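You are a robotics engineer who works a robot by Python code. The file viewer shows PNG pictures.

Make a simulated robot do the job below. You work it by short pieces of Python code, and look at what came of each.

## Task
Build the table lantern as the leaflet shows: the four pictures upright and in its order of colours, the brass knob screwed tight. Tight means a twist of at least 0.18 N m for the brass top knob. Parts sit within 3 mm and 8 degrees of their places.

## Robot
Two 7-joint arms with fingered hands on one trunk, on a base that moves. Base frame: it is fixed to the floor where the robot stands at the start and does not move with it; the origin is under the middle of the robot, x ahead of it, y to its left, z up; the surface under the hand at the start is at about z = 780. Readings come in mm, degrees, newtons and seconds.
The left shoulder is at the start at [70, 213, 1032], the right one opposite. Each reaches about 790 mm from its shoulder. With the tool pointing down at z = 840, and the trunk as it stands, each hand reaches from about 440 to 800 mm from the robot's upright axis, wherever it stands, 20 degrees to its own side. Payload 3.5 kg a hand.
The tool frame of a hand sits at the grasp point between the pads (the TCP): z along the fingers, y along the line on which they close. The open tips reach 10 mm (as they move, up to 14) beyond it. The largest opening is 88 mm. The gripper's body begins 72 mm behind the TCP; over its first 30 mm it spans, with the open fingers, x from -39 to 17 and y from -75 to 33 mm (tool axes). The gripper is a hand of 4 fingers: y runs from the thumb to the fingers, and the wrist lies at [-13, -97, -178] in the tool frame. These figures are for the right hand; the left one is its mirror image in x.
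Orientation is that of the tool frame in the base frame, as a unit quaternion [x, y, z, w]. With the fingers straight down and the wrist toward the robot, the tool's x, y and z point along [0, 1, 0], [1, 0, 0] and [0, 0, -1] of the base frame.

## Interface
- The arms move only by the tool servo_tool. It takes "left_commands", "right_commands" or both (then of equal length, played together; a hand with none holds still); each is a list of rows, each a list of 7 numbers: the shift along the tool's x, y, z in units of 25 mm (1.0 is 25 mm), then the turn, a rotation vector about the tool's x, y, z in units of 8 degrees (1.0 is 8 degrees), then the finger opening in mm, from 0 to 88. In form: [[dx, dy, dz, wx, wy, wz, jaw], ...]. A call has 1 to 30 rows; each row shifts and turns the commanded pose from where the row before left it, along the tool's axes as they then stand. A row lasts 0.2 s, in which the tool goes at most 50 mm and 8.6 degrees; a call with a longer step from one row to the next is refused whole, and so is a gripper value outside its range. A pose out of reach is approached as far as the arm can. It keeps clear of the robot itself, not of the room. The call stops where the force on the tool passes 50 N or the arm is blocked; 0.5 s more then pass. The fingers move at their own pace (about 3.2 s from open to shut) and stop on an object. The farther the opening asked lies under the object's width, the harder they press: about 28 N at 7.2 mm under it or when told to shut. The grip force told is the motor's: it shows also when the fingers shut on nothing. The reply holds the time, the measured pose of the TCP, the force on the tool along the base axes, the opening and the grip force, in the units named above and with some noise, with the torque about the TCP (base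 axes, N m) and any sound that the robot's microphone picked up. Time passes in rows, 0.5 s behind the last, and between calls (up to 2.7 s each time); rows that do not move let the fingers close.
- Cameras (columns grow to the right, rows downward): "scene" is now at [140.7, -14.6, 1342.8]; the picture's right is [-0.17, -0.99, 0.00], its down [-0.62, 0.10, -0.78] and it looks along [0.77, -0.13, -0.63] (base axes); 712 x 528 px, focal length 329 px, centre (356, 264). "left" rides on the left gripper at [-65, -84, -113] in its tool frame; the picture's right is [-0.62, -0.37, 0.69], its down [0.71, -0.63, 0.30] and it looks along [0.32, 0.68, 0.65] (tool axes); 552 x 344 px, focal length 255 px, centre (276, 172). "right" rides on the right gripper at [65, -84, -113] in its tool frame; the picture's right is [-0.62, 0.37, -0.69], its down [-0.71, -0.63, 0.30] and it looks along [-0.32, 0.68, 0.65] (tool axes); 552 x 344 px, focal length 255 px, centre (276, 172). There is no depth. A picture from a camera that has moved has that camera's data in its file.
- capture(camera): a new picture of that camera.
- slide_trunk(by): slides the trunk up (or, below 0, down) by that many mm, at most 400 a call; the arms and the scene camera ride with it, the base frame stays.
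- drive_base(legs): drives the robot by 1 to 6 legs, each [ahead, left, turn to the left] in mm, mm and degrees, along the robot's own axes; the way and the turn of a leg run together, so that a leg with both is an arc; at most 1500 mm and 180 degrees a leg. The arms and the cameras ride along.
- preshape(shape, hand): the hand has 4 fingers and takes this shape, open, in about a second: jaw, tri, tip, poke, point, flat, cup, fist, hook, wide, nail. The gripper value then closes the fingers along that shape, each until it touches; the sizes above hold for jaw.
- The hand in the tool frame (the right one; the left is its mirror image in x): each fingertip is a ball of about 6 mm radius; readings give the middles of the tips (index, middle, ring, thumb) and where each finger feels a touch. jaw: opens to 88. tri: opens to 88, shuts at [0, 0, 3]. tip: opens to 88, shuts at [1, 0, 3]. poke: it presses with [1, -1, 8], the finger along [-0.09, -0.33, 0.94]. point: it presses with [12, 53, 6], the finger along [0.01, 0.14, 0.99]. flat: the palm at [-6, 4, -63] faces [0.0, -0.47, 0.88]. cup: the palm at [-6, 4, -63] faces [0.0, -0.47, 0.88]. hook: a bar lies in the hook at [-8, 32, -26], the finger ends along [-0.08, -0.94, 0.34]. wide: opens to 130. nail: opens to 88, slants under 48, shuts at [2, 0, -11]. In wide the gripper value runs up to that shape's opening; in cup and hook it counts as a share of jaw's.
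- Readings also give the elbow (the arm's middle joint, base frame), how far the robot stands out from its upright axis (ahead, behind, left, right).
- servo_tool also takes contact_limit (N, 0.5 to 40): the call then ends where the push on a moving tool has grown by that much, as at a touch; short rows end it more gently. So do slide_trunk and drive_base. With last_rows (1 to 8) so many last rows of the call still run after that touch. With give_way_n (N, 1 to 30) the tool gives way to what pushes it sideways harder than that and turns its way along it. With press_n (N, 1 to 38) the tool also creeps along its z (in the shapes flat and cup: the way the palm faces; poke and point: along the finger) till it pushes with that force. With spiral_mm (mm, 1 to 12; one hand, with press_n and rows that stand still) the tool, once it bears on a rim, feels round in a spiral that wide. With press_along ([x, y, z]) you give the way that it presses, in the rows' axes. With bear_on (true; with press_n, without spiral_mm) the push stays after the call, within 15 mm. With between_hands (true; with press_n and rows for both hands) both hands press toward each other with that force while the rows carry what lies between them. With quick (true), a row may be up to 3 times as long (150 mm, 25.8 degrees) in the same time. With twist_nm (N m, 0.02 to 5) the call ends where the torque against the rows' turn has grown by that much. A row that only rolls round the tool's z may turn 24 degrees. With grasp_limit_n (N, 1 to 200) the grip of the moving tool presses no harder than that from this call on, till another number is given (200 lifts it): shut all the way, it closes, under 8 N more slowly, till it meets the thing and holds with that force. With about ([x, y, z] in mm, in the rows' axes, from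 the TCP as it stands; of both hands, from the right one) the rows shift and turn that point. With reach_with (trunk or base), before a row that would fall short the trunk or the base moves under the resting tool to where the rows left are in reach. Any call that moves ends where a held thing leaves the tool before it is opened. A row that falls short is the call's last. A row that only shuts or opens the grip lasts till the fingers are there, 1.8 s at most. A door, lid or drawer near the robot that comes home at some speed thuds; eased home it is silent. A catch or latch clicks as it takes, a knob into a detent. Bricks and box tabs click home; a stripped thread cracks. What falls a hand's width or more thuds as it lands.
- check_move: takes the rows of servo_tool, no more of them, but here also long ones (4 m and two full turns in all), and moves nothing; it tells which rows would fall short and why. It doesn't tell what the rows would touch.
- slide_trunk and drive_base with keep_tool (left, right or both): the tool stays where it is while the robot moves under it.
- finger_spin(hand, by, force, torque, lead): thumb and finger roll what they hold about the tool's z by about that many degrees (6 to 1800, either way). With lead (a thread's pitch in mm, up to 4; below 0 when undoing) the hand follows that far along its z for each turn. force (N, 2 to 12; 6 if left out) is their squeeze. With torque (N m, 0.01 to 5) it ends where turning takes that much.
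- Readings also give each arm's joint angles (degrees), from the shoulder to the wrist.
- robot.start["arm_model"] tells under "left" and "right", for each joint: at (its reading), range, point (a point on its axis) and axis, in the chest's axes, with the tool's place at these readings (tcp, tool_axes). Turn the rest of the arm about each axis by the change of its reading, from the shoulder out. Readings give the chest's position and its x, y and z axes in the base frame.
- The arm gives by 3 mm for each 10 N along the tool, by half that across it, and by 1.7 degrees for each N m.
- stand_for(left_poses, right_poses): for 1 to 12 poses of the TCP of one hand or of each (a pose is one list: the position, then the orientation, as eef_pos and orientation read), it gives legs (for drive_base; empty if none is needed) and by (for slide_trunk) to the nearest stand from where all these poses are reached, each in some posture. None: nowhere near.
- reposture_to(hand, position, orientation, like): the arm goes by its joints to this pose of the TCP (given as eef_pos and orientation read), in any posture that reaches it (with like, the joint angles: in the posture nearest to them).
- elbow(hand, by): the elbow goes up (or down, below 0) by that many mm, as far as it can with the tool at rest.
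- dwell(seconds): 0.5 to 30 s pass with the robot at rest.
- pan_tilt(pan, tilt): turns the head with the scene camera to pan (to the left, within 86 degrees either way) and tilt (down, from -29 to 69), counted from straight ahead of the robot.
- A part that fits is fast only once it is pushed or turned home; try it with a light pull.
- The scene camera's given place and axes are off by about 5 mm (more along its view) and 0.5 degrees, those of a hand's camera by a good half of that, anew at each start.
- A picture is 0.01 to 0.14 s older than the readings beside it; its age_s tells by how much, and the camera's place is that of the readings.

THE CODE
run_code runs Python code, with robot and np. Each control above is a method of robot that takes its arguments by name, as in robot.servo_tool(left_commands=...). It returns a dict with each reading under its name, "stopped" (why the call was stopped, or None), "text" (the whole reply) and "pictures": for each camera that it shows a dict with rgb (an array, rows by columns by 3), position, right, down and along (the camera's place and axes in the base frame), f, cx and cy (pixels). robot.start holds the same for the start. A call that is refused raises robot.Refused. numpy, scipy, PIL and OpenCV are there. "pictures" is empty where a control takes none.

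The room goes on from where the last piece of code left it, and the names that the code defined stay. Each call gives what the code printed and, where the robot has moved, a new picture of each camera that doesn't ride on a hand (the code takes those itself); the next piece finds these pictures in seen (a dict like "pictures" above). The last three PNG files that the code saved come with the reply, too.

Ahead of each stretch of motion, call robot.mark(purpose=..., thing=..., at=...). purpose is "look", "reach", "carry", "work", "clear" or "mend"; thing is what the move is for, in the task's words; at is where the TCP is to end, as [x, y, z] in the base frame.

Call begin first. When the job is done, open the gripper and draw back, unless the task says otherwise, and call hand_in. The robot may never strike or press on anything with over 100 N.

Request:
begin()

```text
The code runs in /workdir/runs/start0.
t: 0.0
left_eef_pos: [459.4, 205.5, 923.7]
left_orientation: [0.707, 0.707, 0.001, -0.001]
left_wrist_force: [-0.4, 0.1, 0.1]
left_moment: [0.04, 0.0, -0.02]
left_width: 87.4
left_gripper_force: 0.1
left_shape: jaw
left_fingertips: [[-4.5, 49.1, 1.9], [9.5, 49.8, 3.6], [23.2, 50.1, -0.9], [0.5, -49.1, 1.5]]
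left_joint angles: [168.9, 2.5, 0.5, 130.8, 2.1, -1.0, -1.5]
left_elbow: [155.8, 225.7, 1315.2]
right_eef_pos: [532.4, -177.9, 1039.8]
right_orientation: [0.707, 0.707, -0.001, -0.001]
right_wrist_force: [-0.7, 0.0, -0.8]
right_moment: [0.03, 0.01, 0.02]
right_width: 87.6
right_gripper_force: 0.0
right_shape: jaw
right_fingertips: [[5.1, 49.0, 2.1], [-9.0, 50.5, 3.3], [-22.3, 49.5, 0.4], [-1.0, -49.6, 1.2]]
right_joint angles: [168.3, 4.2, 10.0, 103.6, 11.6, -27.8, -1.9]
right_elbow: [157.0, -226.9, 1315.2]
trunk travel left (down, up): [-595.0, 245.0]
robot x, y, heading: [1.4, 0.3, -0.2]
stands out: [597.0, 265.0, 272.0, 282.0]
chest position: [2.0, -0.0, 1031.8]
chest axes: [[1.0, 0.0, -0.0025], [0.0, 1.0, -0.0001], [0.0025, 0.0001, 1.0]]
head pan, tilt: [-9.5, 38.7]
at 0 s; pictures: scene
```

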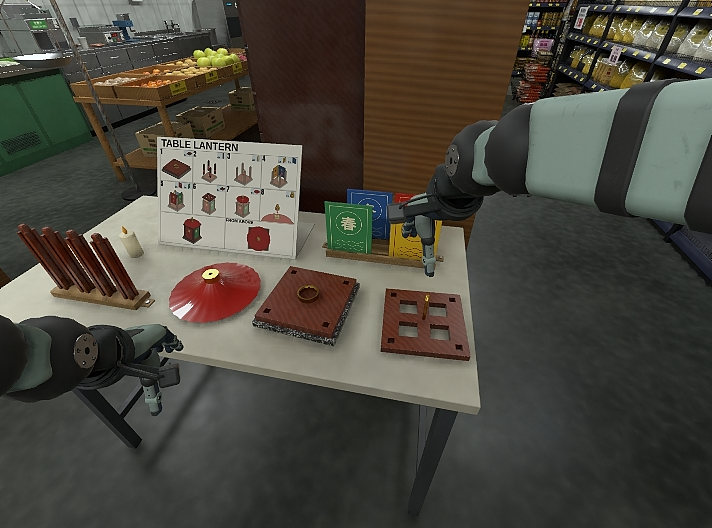

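```python
from PIL import Image
import json
print(robot.start.keys())
print(robot.start['arm_model'])
def save(p,name,box=None,scale=1):
    im=Image.fromarray(p['rgb'] if isinstance(p,dict) else p)
    if box: im=im.crop(box)
    if scale!=1: im=im.resize((int(im.width*scale),int(im.height*scale)),Image.LANCZOS)
    im.save(name)
r=robot.capture(camera='scene'); print(r.keys()); S0=r['pictures']['scene']
print({k:v for k,v in S0.items() if k!='rgb'})
save(S0,'leaf.png',(145,125,315,270),7)
for c in ['left','right']:
    p=robot.capture(camera=c)['pictures'][c]; save(p,c+'.png',None,2); print({k:v for k,v in p.items() if k!='rgb'})
```

```text
dict_keys(['stopped', 'text', 't', 'left_eef_pos', 'left_orientation', 'left_wrist_force', 'left_moment', 'left_width', 'left_gripper_force', 'left_shape', 'left_fingertips', 'left_joint angles', 'left_elbow', 'right_eef_pos', 'right_orientation', 'right_wrist_force', 'right_moment', 'right_width', 'right_gripper_force', 'right_shape', 'right_fingertips', 'right_joint angles', 'right_elbow', 'trunk travel left (down, up)', 'robot x, y, heading', 'stands out', 'chest position', 'chest axes', 'head pan, tilt', 'pictures', 'arm_model'])
{'left': {'at': [168.86, 2.51, 0.53, 130.76, 2.06, -1.0, -1.55], 'range': [[-66.0, 170.0], [-23.0, 147.0], [-147.0, 147.0], [2.0, 144.0], [-84.0, 84.0], [-115.0, 115.0], [-172.0, 172.0]], 'point': [[67.5, 145.3, 0.3], [67.5, 212.8, 0.3], [84.3, 216.7, 87.2], [152.1, 225.5, 284.2], [312.0, 218.4, 128.3], [356.7, 218.4, 71.5], [390.0, 218.4, 27.7]], 'axis': [[0.0, -1.0, -0.0001], [-0.9816, 0.0, 0.1908], [-0.1906, -0.0437, -0.9807], [0.0007, 0.999, -0.0447], [0.7853, 0.0271, 0.6185], [0.0216, -0.9996, 0.0164], [-0.6049, 0.0, 0.7963]], 'slides': [False, False, False, False, False, False, False], 'tcp': [454.3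, 205.8, -106.0], 'tool_axes': [[0.0, 1.0, 0.0], [1.0, 0.0, 0.0039], [0.0039, 0.0, -1.0]]}, 'right': {'at': [168.29, 4.16, 9.96, 103.6, 11.56, -27.8, -1.95], 'range': [[-66.0, 170.0], [-23.0, 147.0], [-147.0, 147.0], [2.0, 144.0], [-84.0, 84.0], [-115.0, 115.0], [-172.0, 172.0]], 'point': [[67.5, -145.5, 0.3], [67.5, -212.9, 0.3], [85.2, -219.4, 86.8], [154.5, -229.4, 283.3], [364.6, -189.3, 218.7], [430.2, -190.5, 188.1], [463.4, -190.5, 144.3]], 'axis': [[0.0, -1.0, -0.0001], [0.9797, 0.0, -0.2005], [0.2, -0.0726, 0.9771], [-0.155, 0.9823, 0.1047], [-0.4219, 0.03, -0.9061], [-0.0271, -0.9994, -0.0204], [0.6049, -0.0001, -0.7963]], 'slides': [False, False, False, False, False, False, False], 'tcp': [527.7, -177.9, 10.7], 'tool_axes': [[0.0001, 1.0, -0.0001], [1.0, -0.0001, 0.0039], [0.0039, -0.0001, -1.0]]}}
dict_keys(['stopped', 'text', 'taken', 'pictures'])
{'position': array([ 140.7,  -14.6, 1342.8]), 'right': array([-1.651e-01, -9.863e-01,  5.000e-04]), 'down': array([-0.6186,  0.1032, -0.7789]), 'along': array([ 0.7682, -0.1289, -0.6271]), 'f': 328.9, 'cx': 356.0, 'cy': 264.0, 'age_s': 0.032}
{'position': array([ 373.3,  140.6, 1036.6]), 'right': array([-0.3685, -0.6199, -0.6927]), 'down': array([-0.6304,  0.7144, -0.3038]), 'along': array([ 0.6833,  0.3247, -0.654 ]), 'f': 255.1, 'cx': 276.0, 'cy': 172.0, 'age_s': 0.029}
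{'position': array([ 448.1, -112.6, 1152.6]), 'right': array([ 0.3692, -0.62  ,  0.6923]), 'down': array([-0.6312, -0.714 , -0.3028]), 'along': array([ 0.682 , -0.3253, -0.655 ]), 'f': 255.1, 'cx': 276.0, 'cy': 172.0, 'age_s': 0.02}
at 0 s; pictures: leaf.png, left.png, right.png
```

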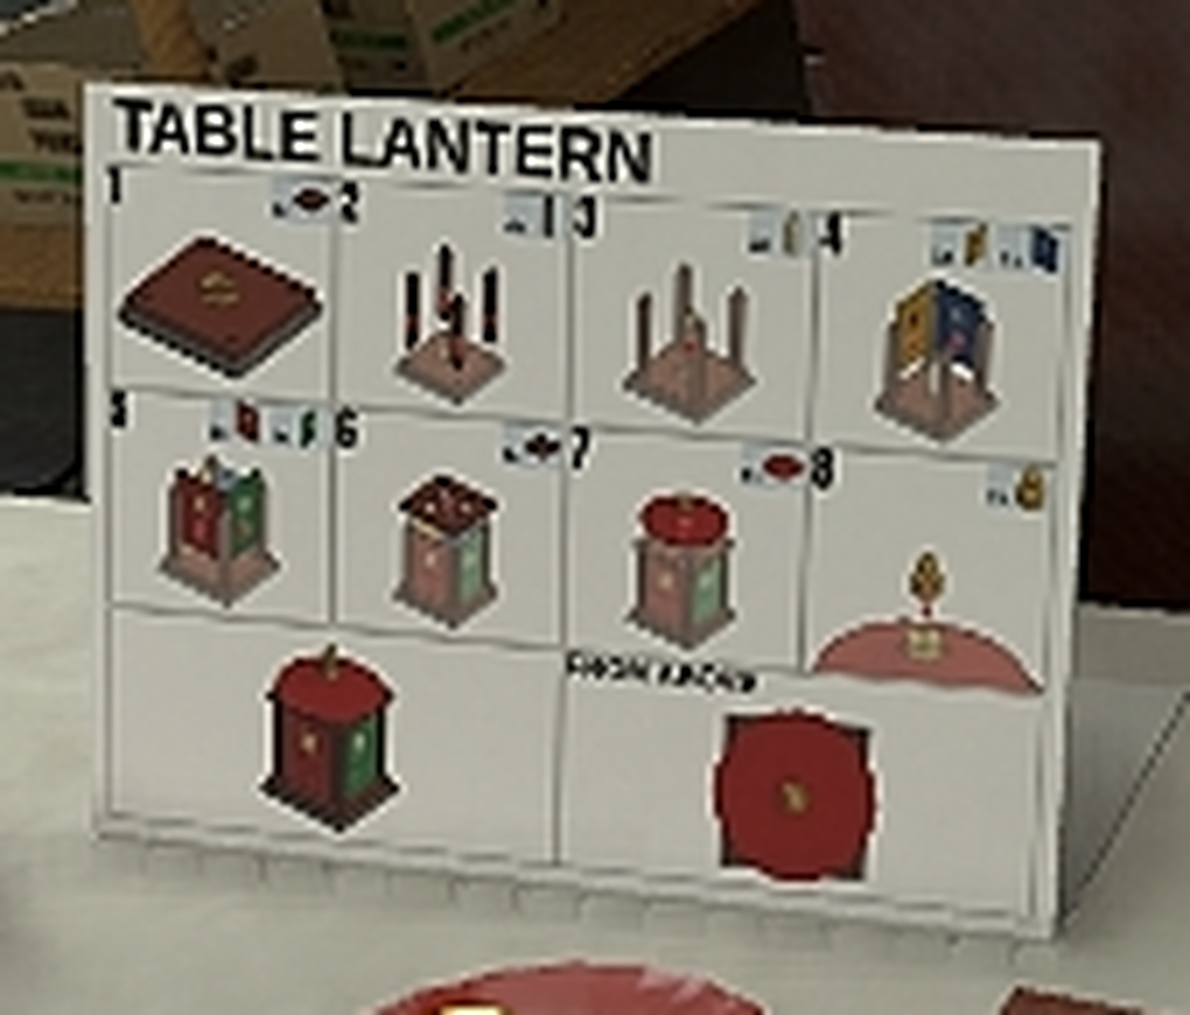

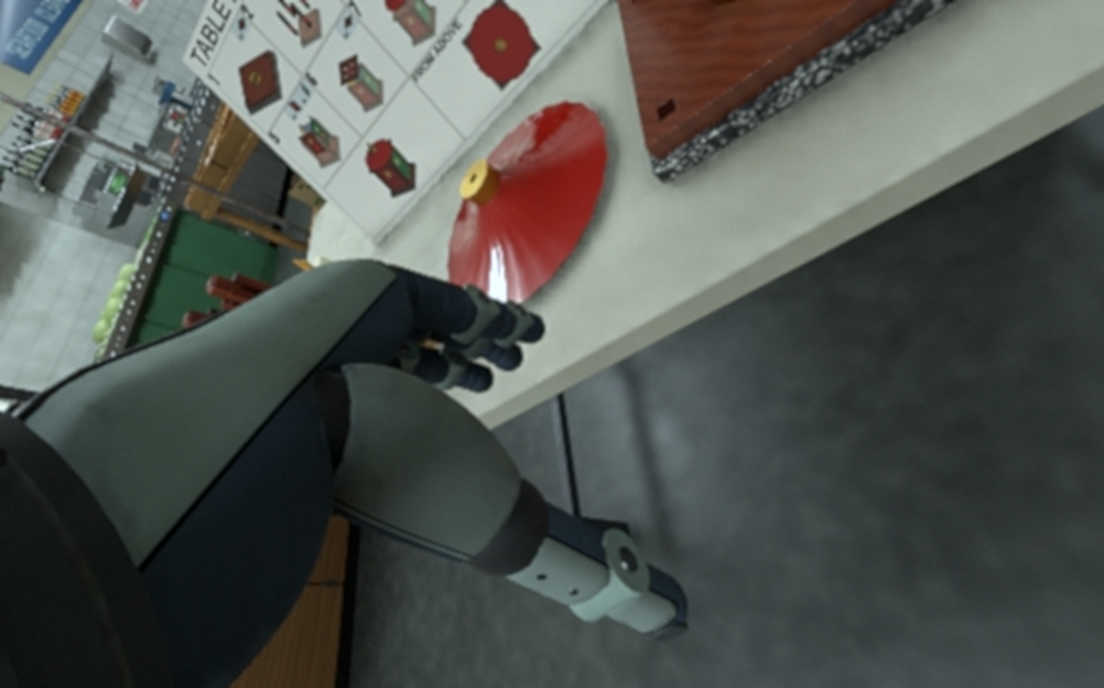

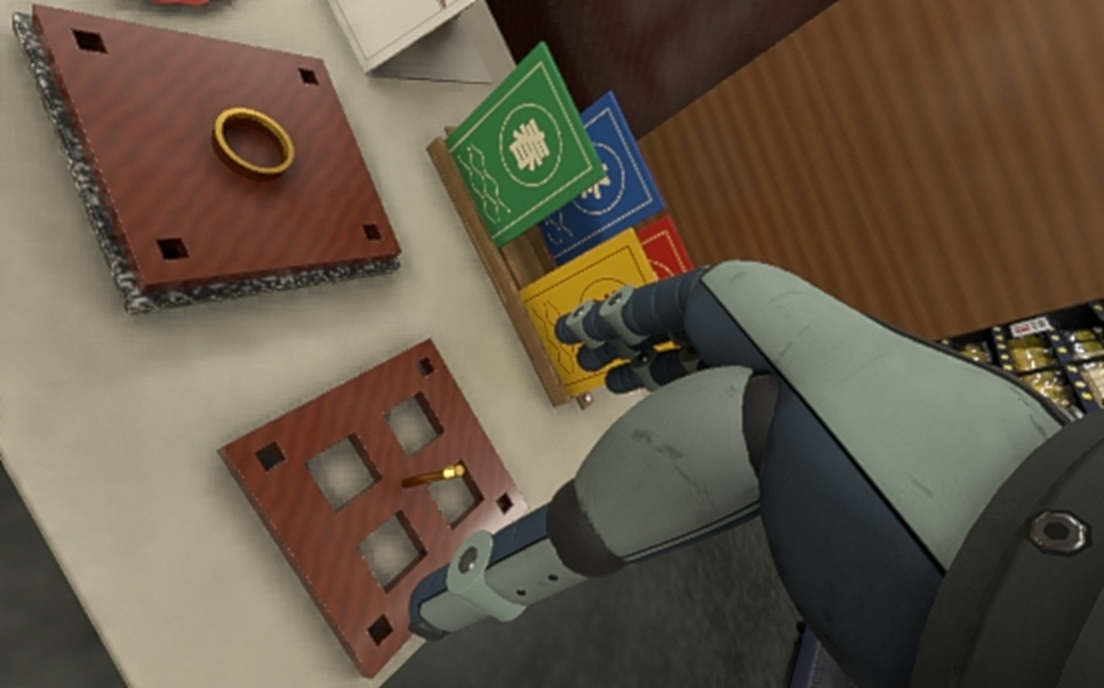

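```python
def cap(c,n=1):
    ps=[robot.capture(camera=c)['pictures'][c] for i in range(n)]
    p=dict(ps[-1]); 
    p['rgb']=np.mean([q['rgb'].astype(float) for q in ps],0).round().astype(np.uint8)
    return p
S0=cap('scene',6)
save(S0,'a.png',(0,200,180,330),7)
save(S0,'b.png',(240,245,490,375),5)
save(S0,'c.png',(310,175,480,285),7)
```

```text
at 0 s; pictures: a.png, b.png, c.png
```

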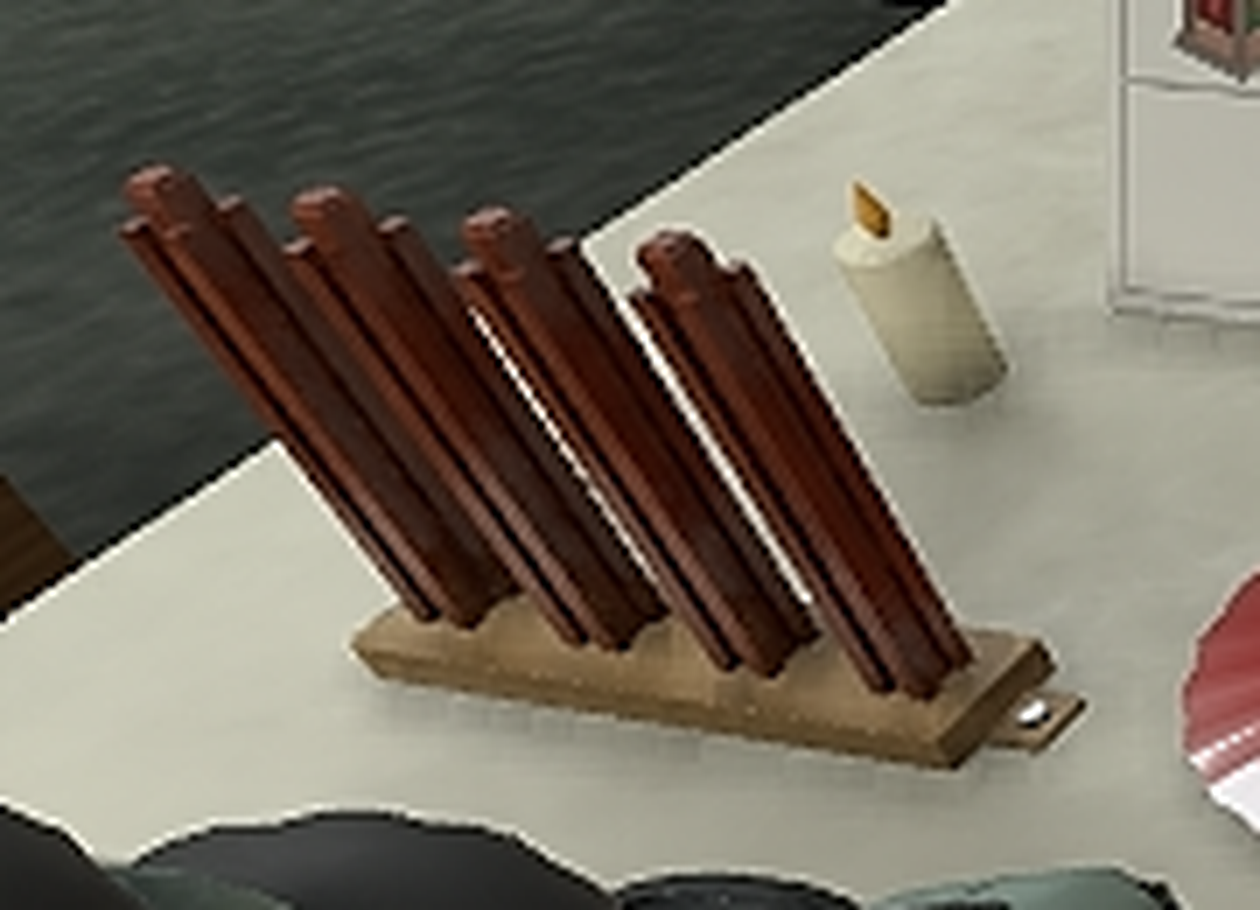

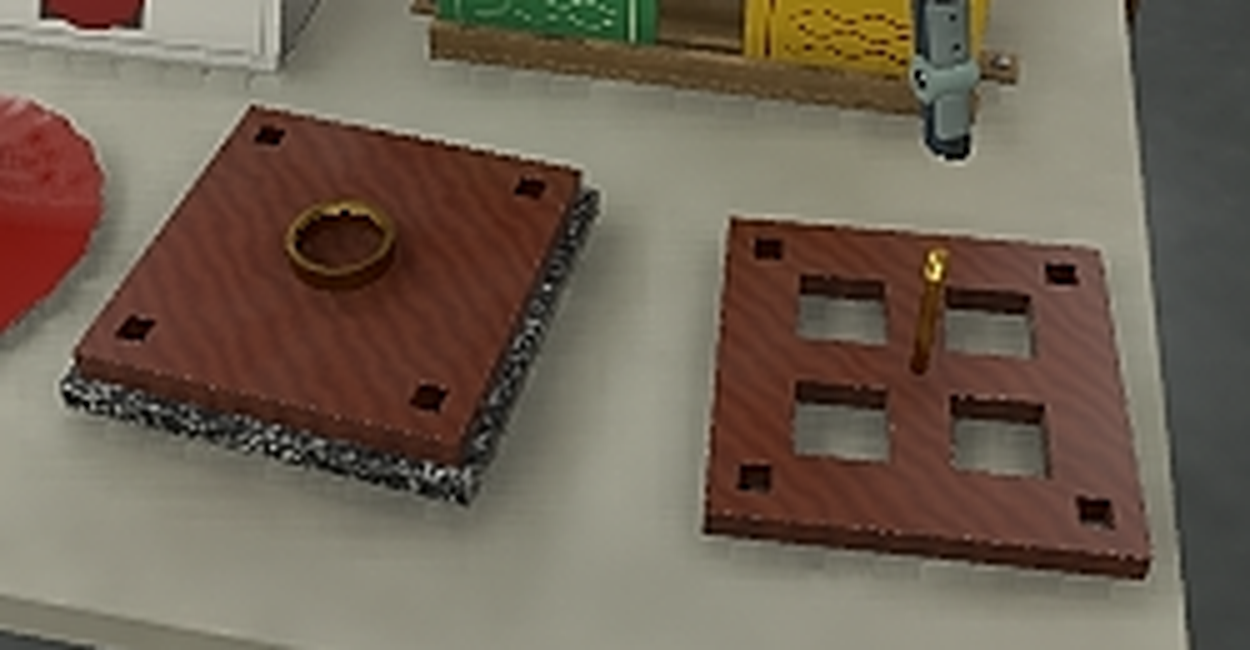

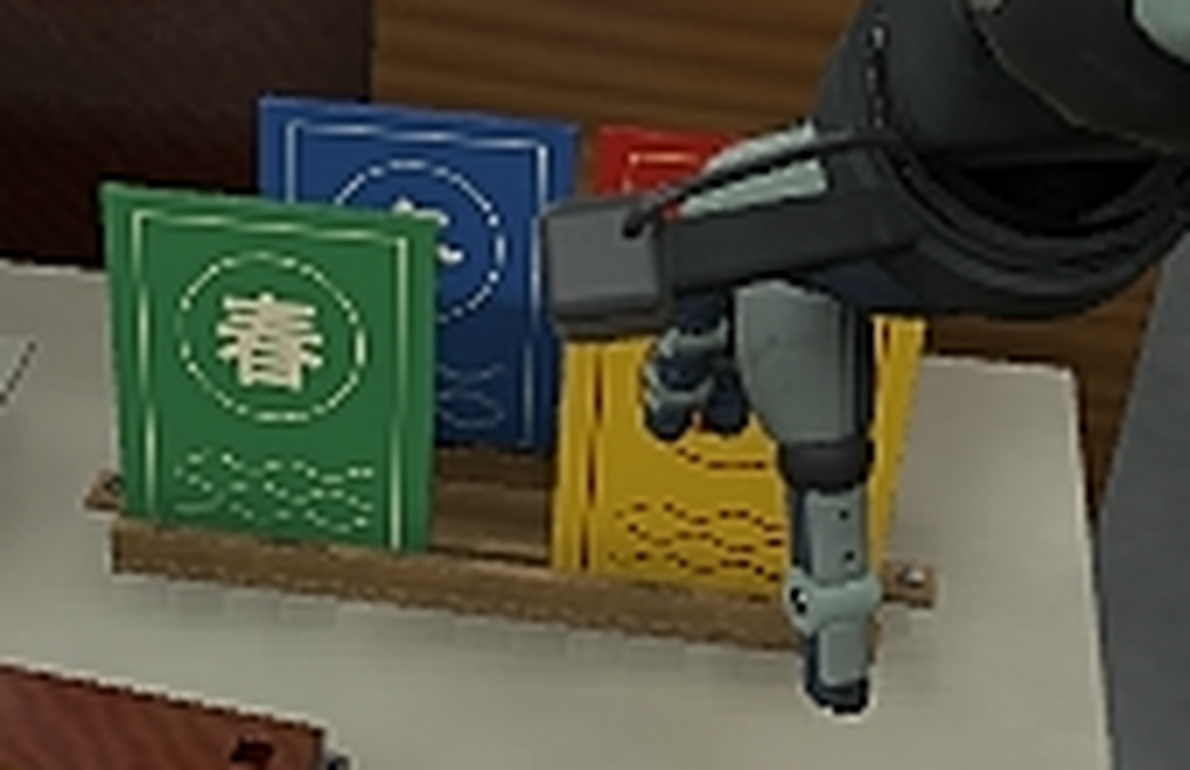

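```python
robot.mark(purpose='look',thing='brass knob and posts',at=[459.4,205.5,923.7])
r=robot.pan_tilt(pan=25,tilt=40)
print(r['text'])
S1=cap('scene',6)
print({k:v for k,v in S1.items() if k!='rgb'})
save(S1,'a.png',None,2)
```

```text
t: 1.4
left_eef_pos: [459.5, 205.7, 924.1]
left_orientation: [0.707, 0.707, 0.001, -0.001]
left_wrist_force: [-0.1, 0.0, 0.5]
left_moment: [-0.03, 0.02, -0.03]
left_width: 87.4
left_gripper_force: 0.0
left_shape: jaw
left_fingertips: [[-4.5, 49.1, 1.9], [9.5, 49.8, 3.6], [23.2, 50.1, -0.9], [0.5, -49.1, 1.5]]
left_joint angles: [168.9, 2.5, 0.5, 130.7, 2.1, -1.2, -1.6]
left_elbow: [155.8, 225.7, 1315.2]
right_eef_pos: [532.6, -177.6, 1040.1]
right_orientation: [0.707, 0.707, -0.001, -0.001]
right_wrist_force: [0.3, 0.4, -0.1]
right_moment: [0.01, -0.01, -0.01]
right_width: 87.6
right_gripper_force: 0.1
right_shape: jaw
right_fingertips: [[5.1, 49.0, 2.1], [-9.0, 50.5, 3.3], [-22.3, 49.5, 0.4], [-1.0, -49.6, 1.2]]
right_joint angles: [168.3, 4.1, 10.0, 103.5, 11.6, -28.0, -1.9]
right_elbow: [157.0, -226.9, 1315.2]
trunk travel left (down, up): [-595.0, 245.0]
robot x, y, heading: [1.4, 0.3, -0.2]
stands out: [597.0, 265.0, 272.0, 282.0]
chest position: [2.0, -0.0, 1031.8]
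chest axes: [[1.0, 0.0, -0.0025], [0.0, 1.0, -0.0001], [0.0025, 0.0001, 1.0]]
head pan, tilt: [25.0, 40.1]
{'position': array([ 132.8,   37.1, 1340.7]), 'right': array([ 0.4228, -0.9062, -0.001 ]), 'down': array([-0.5852, -0.2722, -0.7639]), 'along': array([ 0.692 ,  0.3235, -0.6454]), 'f': 328.9, 'cx': 356.0, 'cy': 264.0, 'age_s': 0.036}
at 1 s; pictures: scene, a.png
```

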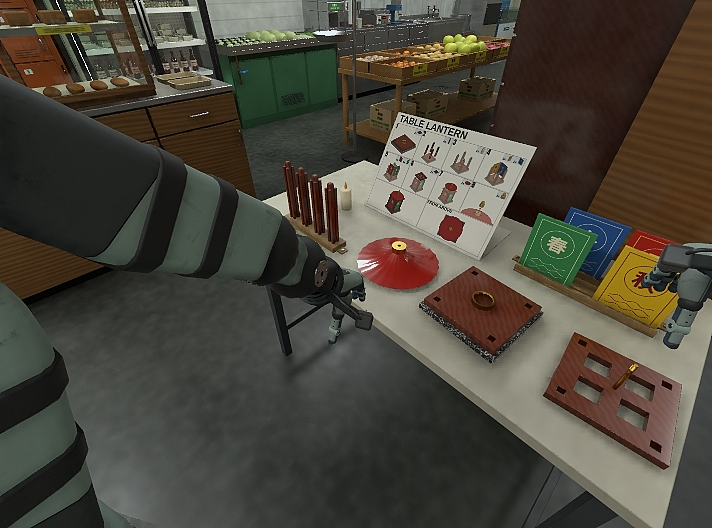

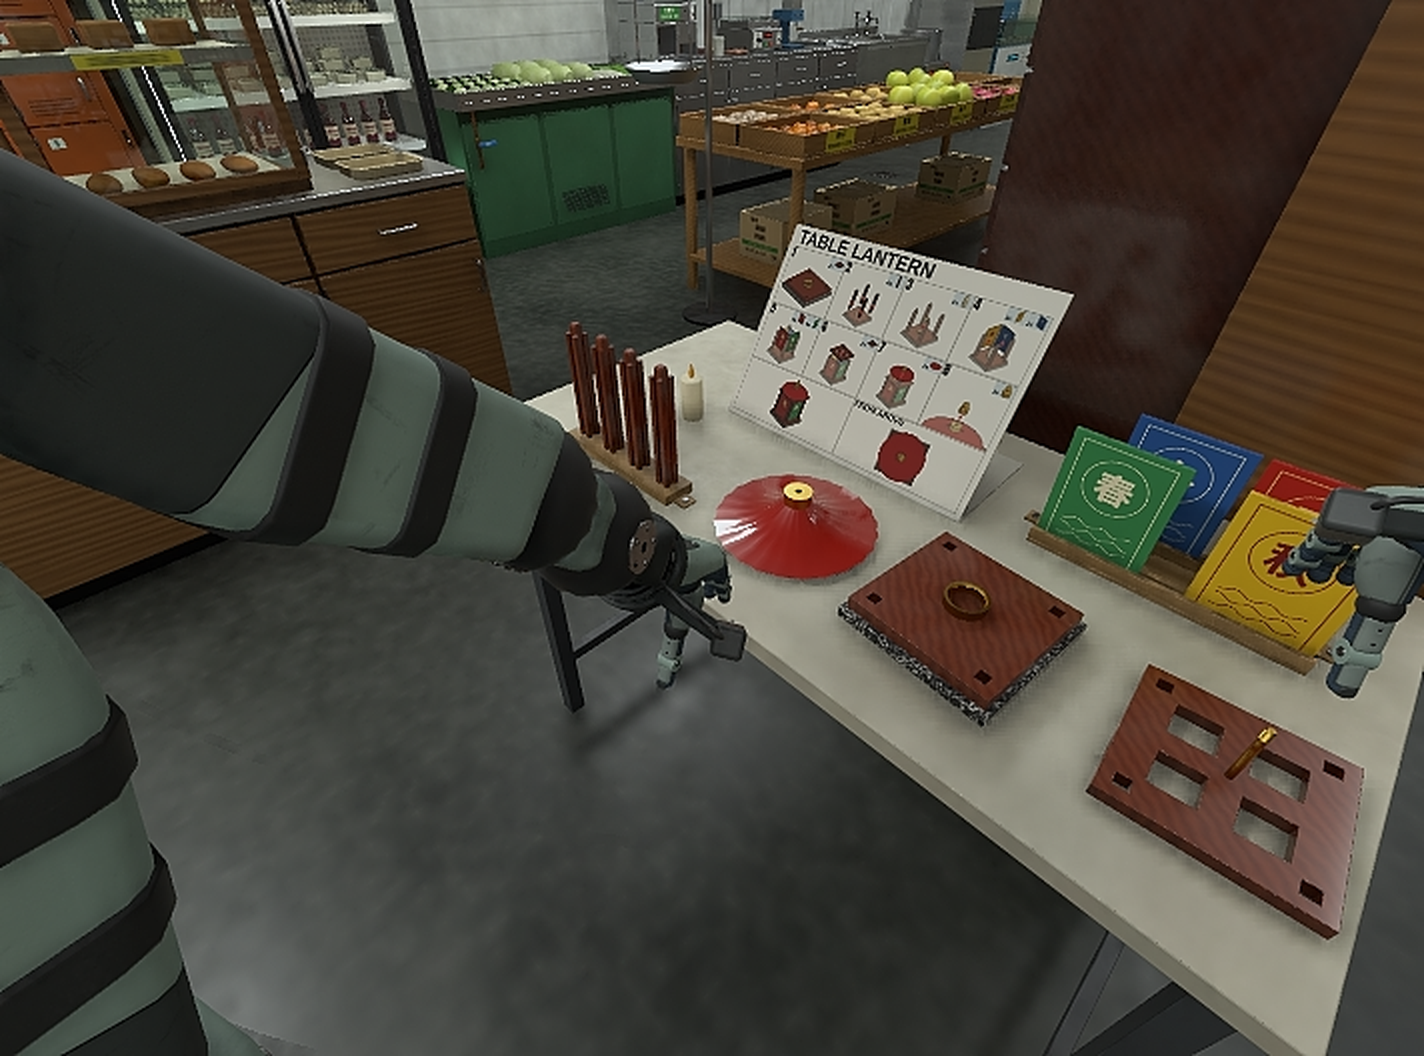

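```python
from scipy.spatial.transform import Rotation as Rot
import cv2
def ray(p,u,v):
    d=np.array(p['along'])+np.array(p['right'])*(u-p['cx'])/p['f']+np.array(p['down'])*(v-p['cy'])/p['f']
    return np.array(p['position'],float),d/np.linalg.norm(d)
def onz(p,u,v,z):
    o,d=ray(p,u,v); return o+d*(z-o[2])/d[2]
def proj(p,X):
    X=np.asarray(X,float)-p['position']
    w=X@p['along']
    return np.stack([p['cx']+p['f']*(X@p['right'])/w,p['cy']+p['f']*(X@p['down'])/w],-1)
def tri(obs):
    A=np.zeros((3,3));b=np.zeros(3)
    for p,u,v in obs:
        o,d=ray(p,u,v);M=np.eye(3)-np.outer(d,d);A+=M;b+=M@o
    X=np.linalg.solve(A,b)
    return X,[np.round(proj(p,X)-[u,v],1) for p,u,v in obs]
def ortho(p,z,x0,x1,y0,y1,s=2,grid=50):
    # top-down: up=+x, left=+y
    H=int((x1-x0)*s);W=int((y1-y0)*s)
    xs=x1-(np.arange(H)+.5)/s; ys=y1-(np.arange(W)+.5)/s
    X=np.stack([*np.meshgrid(xs,ys,indexing='ij'),np.full((H,W),z)],-1)
    uv=proj(p,X).astype(np.float32)-0.5
    im=cv2.remap(p['rgb'],uv[...,0],uv[...,1],cv2.INTER_CUBIC)
    im=np.ascontiguousarray(im)
    if grid:
        ov=im.copy()
        for x in np.arange(np.ceil(x0/grid)*grid,x1,grid):
            v=int((x1-x)*s);cv2.line(ov,(0,v),(W,v),(0,255,255),1)
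        for y in np.arange(np.ceil(y0/grid)*grid,y1,grid):
            u=int((y1-y)*s);cv2.line(ov,(u,0),(u,H),(0,255,255),1)
        im=cv2.addWeighted(im,.7,ov,.3,0)
        for x in np.arange(np.ceil(x0/grid)*grid,x1,grid):
            cv2.putText(im,str(int(x)),(2,int((x1-x)*s)-2),0,.4,(0,255,255),1)
        for y in np.arange(np.ceil(y0/grid)*grid,y1,grid):
            cv2.putText(im,str(int(y)),(int((y1-y)*s)+2,12),0,.4,(0,255,255),1)
    return im
np.set_printoptions(precision=2,suppress=True,linewidth=150)
save(ortho(S0,780,400,1100,-350,850,1.1),'a.png')
save(ortho(S1,780,400,1100,-350,850,1.1),'b.png')
L0=cap('left',6);R0=cap('right',6)
save(L0,'c.png',(70,100,290,230),5)
```

```text
at 1 s; pictures: a.png, b.png, c.png
```

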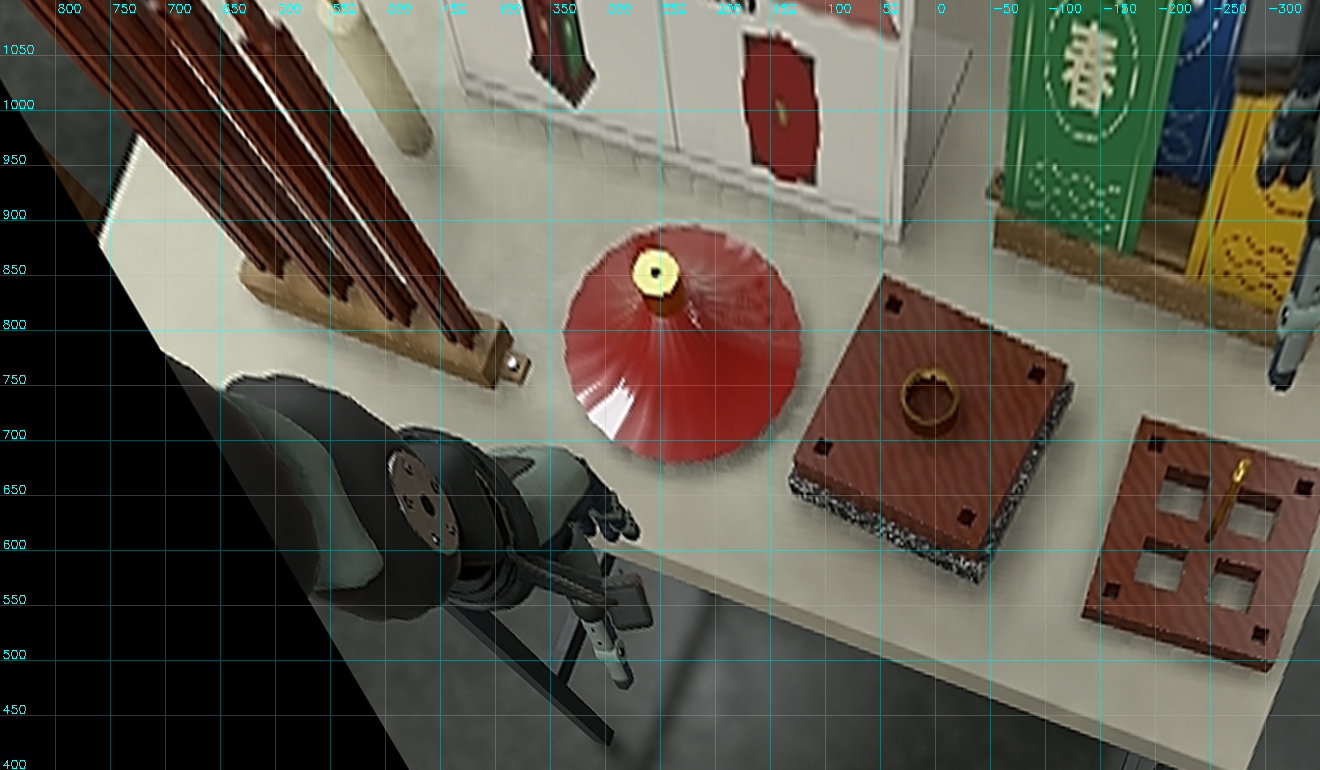

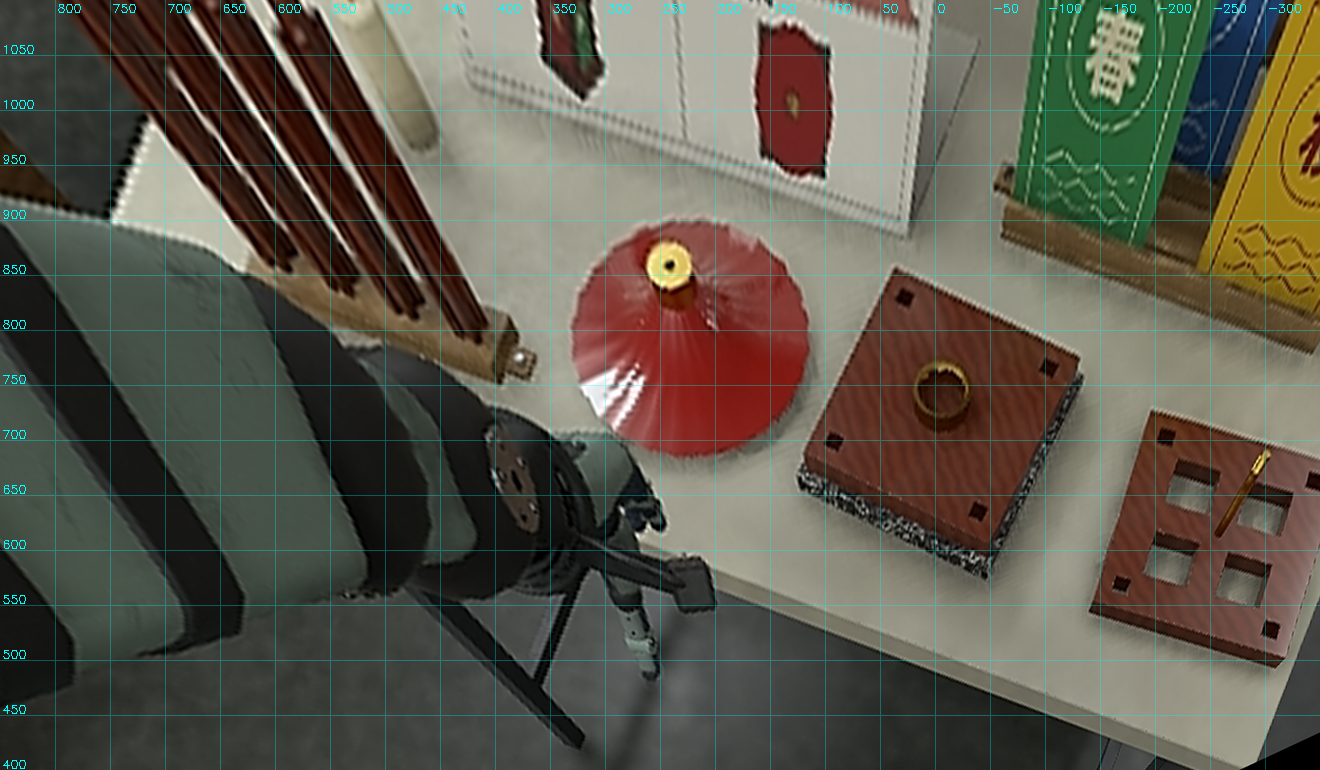

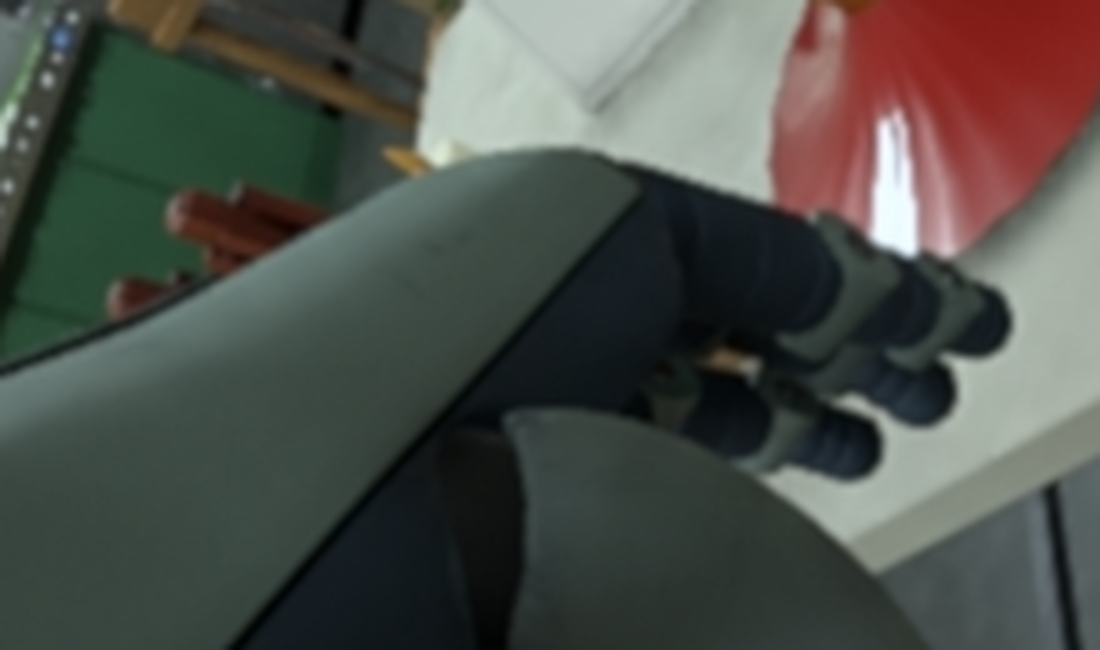

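```python
def blob(p,u,v,r=5):
    im=p['rgb'][...,0].astype(float)
    for it in range(3):
        u0,v0=int(round(u-.5)),int(round(v-.5))
        w=im[v0-r:v0+r+1,u0-r:u0+r+1]
        border=np.concatenate([w[0],w[-1],w[:,0],w[:,-1]])
        bg=np.median(border); lo=np.percentile(w,8)
        m=np.clip((bg-0.2*(bg-lo)-w)/(0.5*(bg-lo)),0,1)
        yy,xx=np.mgrid[v0-r:v0+r+1,u0-r:u0+r+1]+.5
        u,v=(m*xx).sum()/m.sum(),(m*yy).sum()/m.sum()
    return u,v
s0=dict(bFL=(269,135),bFR=(529,188),bNL=(135,327),bNR=(428,397),tFL=(767,248),tFR=(1061,273),tNL=(754,477),tNR=(1095,511))
r0=dict(bNL=(89,41),bFL=(308,76),bNR=(172,248),bFR=(373,232),tNL=(270,456),tFL=(426,367),tFR=(505,502),tNR=(380,629))
s1=dict(bFL=(949,547),bFR=(1057,611),bNL=(875,598),bNR=(983,677),tFL=(1164,686),tFR=(1333,769),tNL=(1122,780),tNR=(1311,892))
OBS={}
for k in s0:
    a=blob(S0,240+s0[k][0]/5,245+s0[k][1]/5,5); b=blob(R0,r0[k][0]/2,r0[k][1]/2,9 if 'N' in k else 7); c=blob(S1,s1[k][0]/2,s1[k][1]/2,6)
    OBS[k]=[(S0,*a),(R0,*b),(S1,*c)]
    print(k,*tri(OBS[k]))
a=blob(L0,666/2,109/2,7); OBS['bNL'].append((L0,*a)); print(tri(OBS['bNL']))
print(tri([OBS['bNL'][1],OBS['bNL'][3]]))
print(onz(L0,217,171.6,790))
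save(S1,'a.png',(270,150,370,260),10)
save(S1,'b.png',(355,105,545,265),7)
```

```text
bFL [797.02  32.21 807.16] [array([ 1.4, -1. ]), array([-0.6, -0.3]), array([-1.4,  0.4])]
bFR [726.27 -92.23 815.52] [array([ 1.3, -0.8]), array([-0.7,  0.1]), array([-1.5, -0.1])]
bNL [672.85  94.24 804.12] [array([ 1.4, -1.1]), array([-1.2,  1.9]), array([-1.6, -0.8])]
bNR [607.61 -31.18 809.43] [array([ 1.3, -1.5]), array([-0.8,  1.9]), array([-2.3, -0.4])]
tFL [ 682.23 -198.2   800.56] [array([ 1.1, -0.9]), array([-0.4,  0.7]), array([-2. , -0.3])]
tFR [ 645.95 -330.05  794.76] [array([ 0.7, -1. ]), array([0.8, 1.2]), array([-3.5, -0.1])]
tNL [ 557.07 -160.14  792.76] [array([ 0.8, -1.6]), array([0.2, 1.9]), array([-2.9, -0.1])]
tNR [ 516.84 -292.12  791.96] [array([ 0.6, -1.1]), array([1.4, 1.8]), array([-4.2, -0.4])]
(array([669.67,  92.86, 809.41]), [array([ 1.6, -1.8]), array([-2.4,  0.5]), array([-1. , -1.3]), array([1.9, 1.8])])
(array([672.12,  92.35, 811.05]), [array([ 0.1, -0.5]), array([0.5, 0.1])])
[757.85 374.19 790.  ]
at 1 s; pictures: a.png, b.png
```

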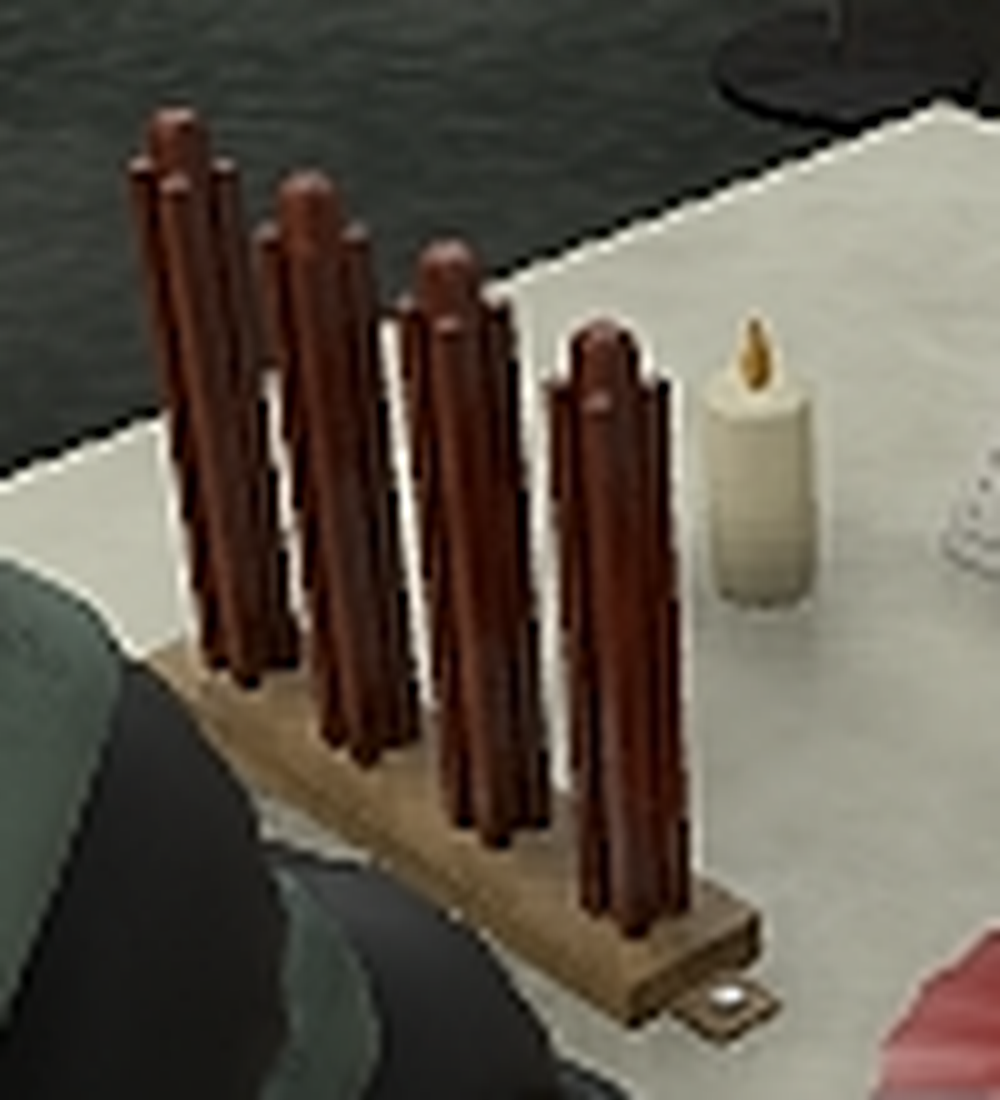

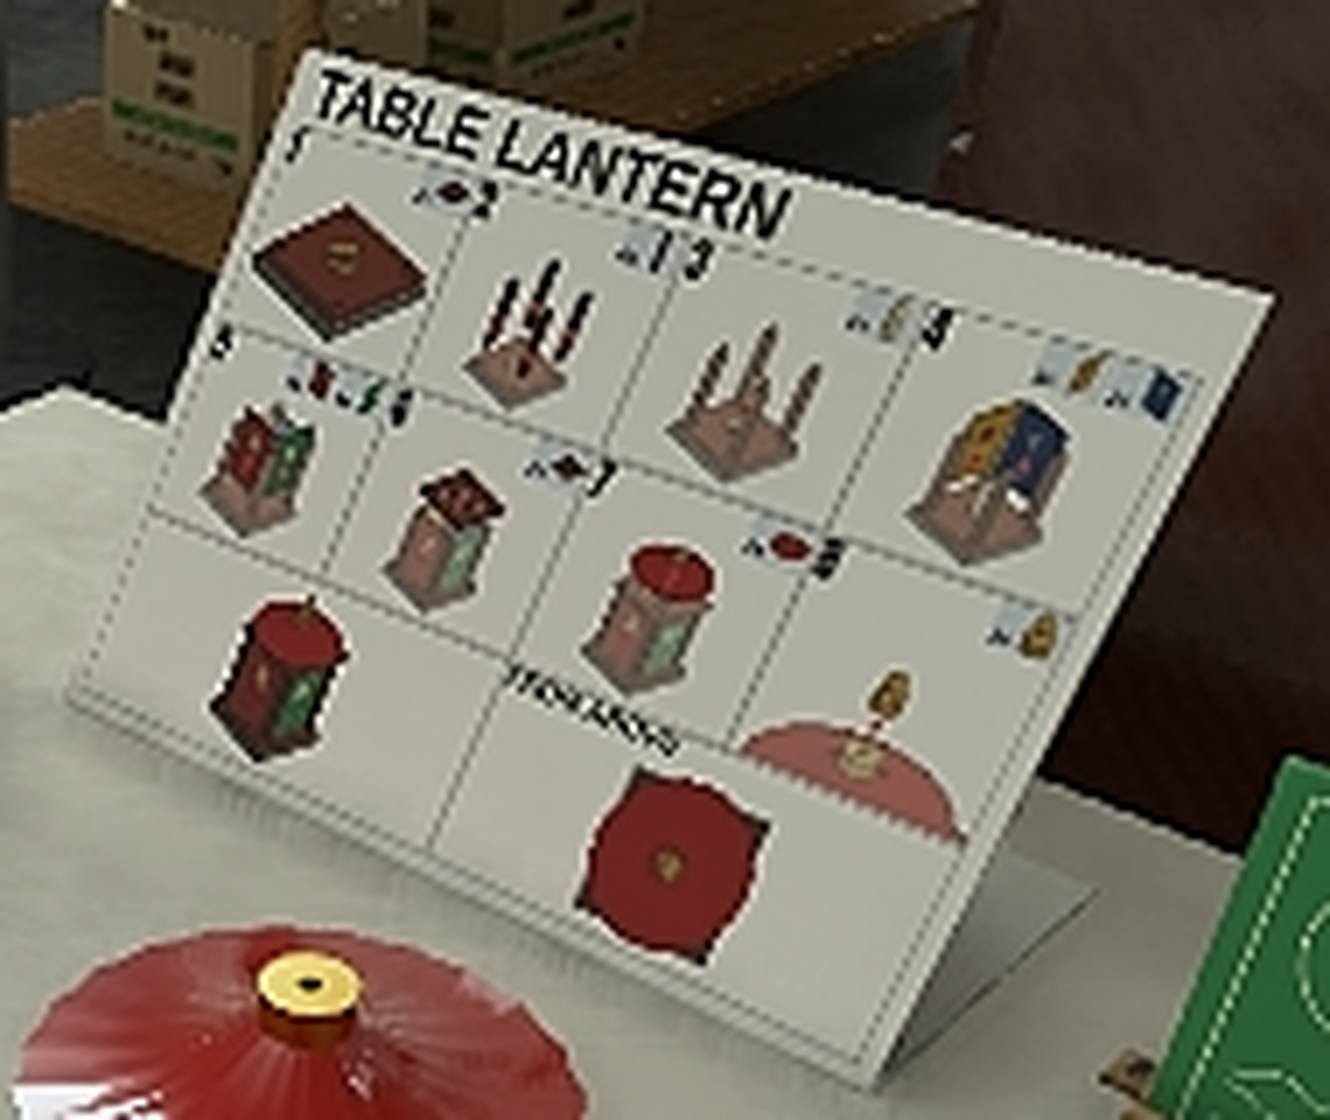

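```python
from scipy.optimize import least_squares
for p,n in [(S0,'scene'),(S1,'scene'),(R0,'right'),(L0,'left')]: p['cam']=n
CAL={c:np.zeros(6) for c in ['scene','left','right']}
def fix(p,cal=None):
    c=(cal or CAL)[p['cam']]
    raw=p.get('raw',p)
    M=np.stack([raw['right'],raw['down'],raw['along']],1)
    U,_,Vt=np.linalg.svd(M);M=U@Vt
    M2=M@Rot.from_rotvec(np.radians(c[3:6])).as_matrix()
    q=dict(p);q['raw']={k:raw[k] for k in ['position','right','down','along']}
    q['position']=raw['position']+M@c[:3];q['right'],q['down'],q['along']=M2.T
    return q
def sq(cx,cy,z,a,h):
    a=np.radians(a);u=np.array([np.cos(a),np.sin(a),0]);v=np.array([-np.sin(a),np.cos(a),0]);c=np.array([cx,cy,z])
    return dict(FL=c+h*u+h*v,FR=c+h*u-h*v,NL=c-h*u+h*v,NR=c-h*u-h*v)
def res(x):
    cal=dict(scene=x[0:6],left=x[6:12],right=x[12:18])
    B=sq(*x[18:22],x[26]);T=sq(*x[22:26],x[26])
    r=[]
    for k,o in OBS.items():
        X=(B if k[0]=='b' else T)[k[1:]]
        for p,u,v in o: r+=list((proj(fix(p,cal),X)-[u,v])/0.3)
    r+=list(x[0:6]/[3,3,5,.35,.35,.35])+list(x[6:12]/[2,2,3,.2,.2,.2])+list(x[12:18]/[2,2,3,.2,.2,.2])
    return np.array(r)
s=least_squares(res,np.r_[np.zeros(18),700,0,808,-28,600,-245,793,-16,69])
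print(s.x, s.cost); print(np.sqrt(np.diag(np.linalg.inv(s.jac.T@s.jac)))); print(s.fun*0.3)
CAL=dict(scene=s.x[0:6],left=s.x[6:12],right=s.x[12:18])
F0,F1=fix(S0),fix(S1)
for (ub,vb),(ut,vt) in [((63.5,90.5),(60.3,33.5)),((49.5,82),(44.6,25.3)),((36.8,74),(30.6,18.3)),((24.8,66),(17.6,11.8))]:
    b=onz(F1,270+ub,150+vb,796)
    o,d=ray(F1,270+ut,150+vt); t=((b-o)[:2]@d[:2])/(d[:2]@d[:2]); print(b,o+t*d)
print('post4 top',tri([(F1,330.3,183.5),(F0,672/7,200+250/7),(fix(L0),70+180/5,100+213/5)]))
print('flame',tri([(F1,345.6,181.6),(F0,857/7,200+182/7),(fix(L0),70+385/5,100+152/5)]))
print('candle',onz(F1,346.3,209,780))
```

```text
[  -0.83   -2.59   11.51    0.05    0.25    0.44    0.91   -0.56   -1.05    0.05    0.06    0.02    0.54   -0.03   -0.31    0.21    0.02   -0.25
  700.     -0.41  813.27  -26.56  604.37 -243.98  793.73  -17.31   68.27] 24.289957894248747
[1.55 1.91 1.4  0.13 0.14 0.1  1.51 1.66 2.74 0.18 0.18 0.2  1.55 1.38 2.68 0.15 0.15 0.12 3.98 1.54 3.39 0.17 3.33 2.29 3.57 0.17 0.45]
[ 0.02  0.33 -0.05  0.03  0.16  0.64 -0.17  0.41  0.13 -0.01 -0.14  0.01 -0.19 -0.1  -0.26 -0.04  0.4  -0.86  0.03 -0.02 -0.   -0.22  0.18  0.22
 -0.1  -0.22  0.09  0.43 -0.16 -0.13 -0.29  0.05  0.34 -0.47  0.24  0.3   0.23 -0.2  -0.1  -0.19  0.07 -0.19 -0.15  0.49  0.15 -0.12 -0.1  -0.16
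 -0.15  0.06 -0.08 -0.26  0.69  0.04  0.22  0.38  0.14 -0.08 -0.1   0.07  0.09  0.03  0.08 -0.   -0.03  0.31  0.03 -0.37]
[789.17 408.82 796.  ] [789.4  408.43 967.79]
[809.46 464.76 796.  ] [809.84 464.16 969.81]
[830.47 519.8  796.  ] [831.12 518.86 969.96]
[853.85 576.75 796.  ] [854.85 575.41 968.85]
post4 top (array([779.06, 402.8 , 972.8 ]), [array([-0.1,  0.3]), array([-1.1, -0.1]), array([ 0.4, -1. ])])
flame (array([978.01, 461.38, 878.09]), [array([-0.1, -0. ]), array([-0.6,  0.2]), array([ 0.3, -0.6])])
candle [980.44 462.26 780.  ]
at 1 s; pictures: none, as the robot has not moved
```

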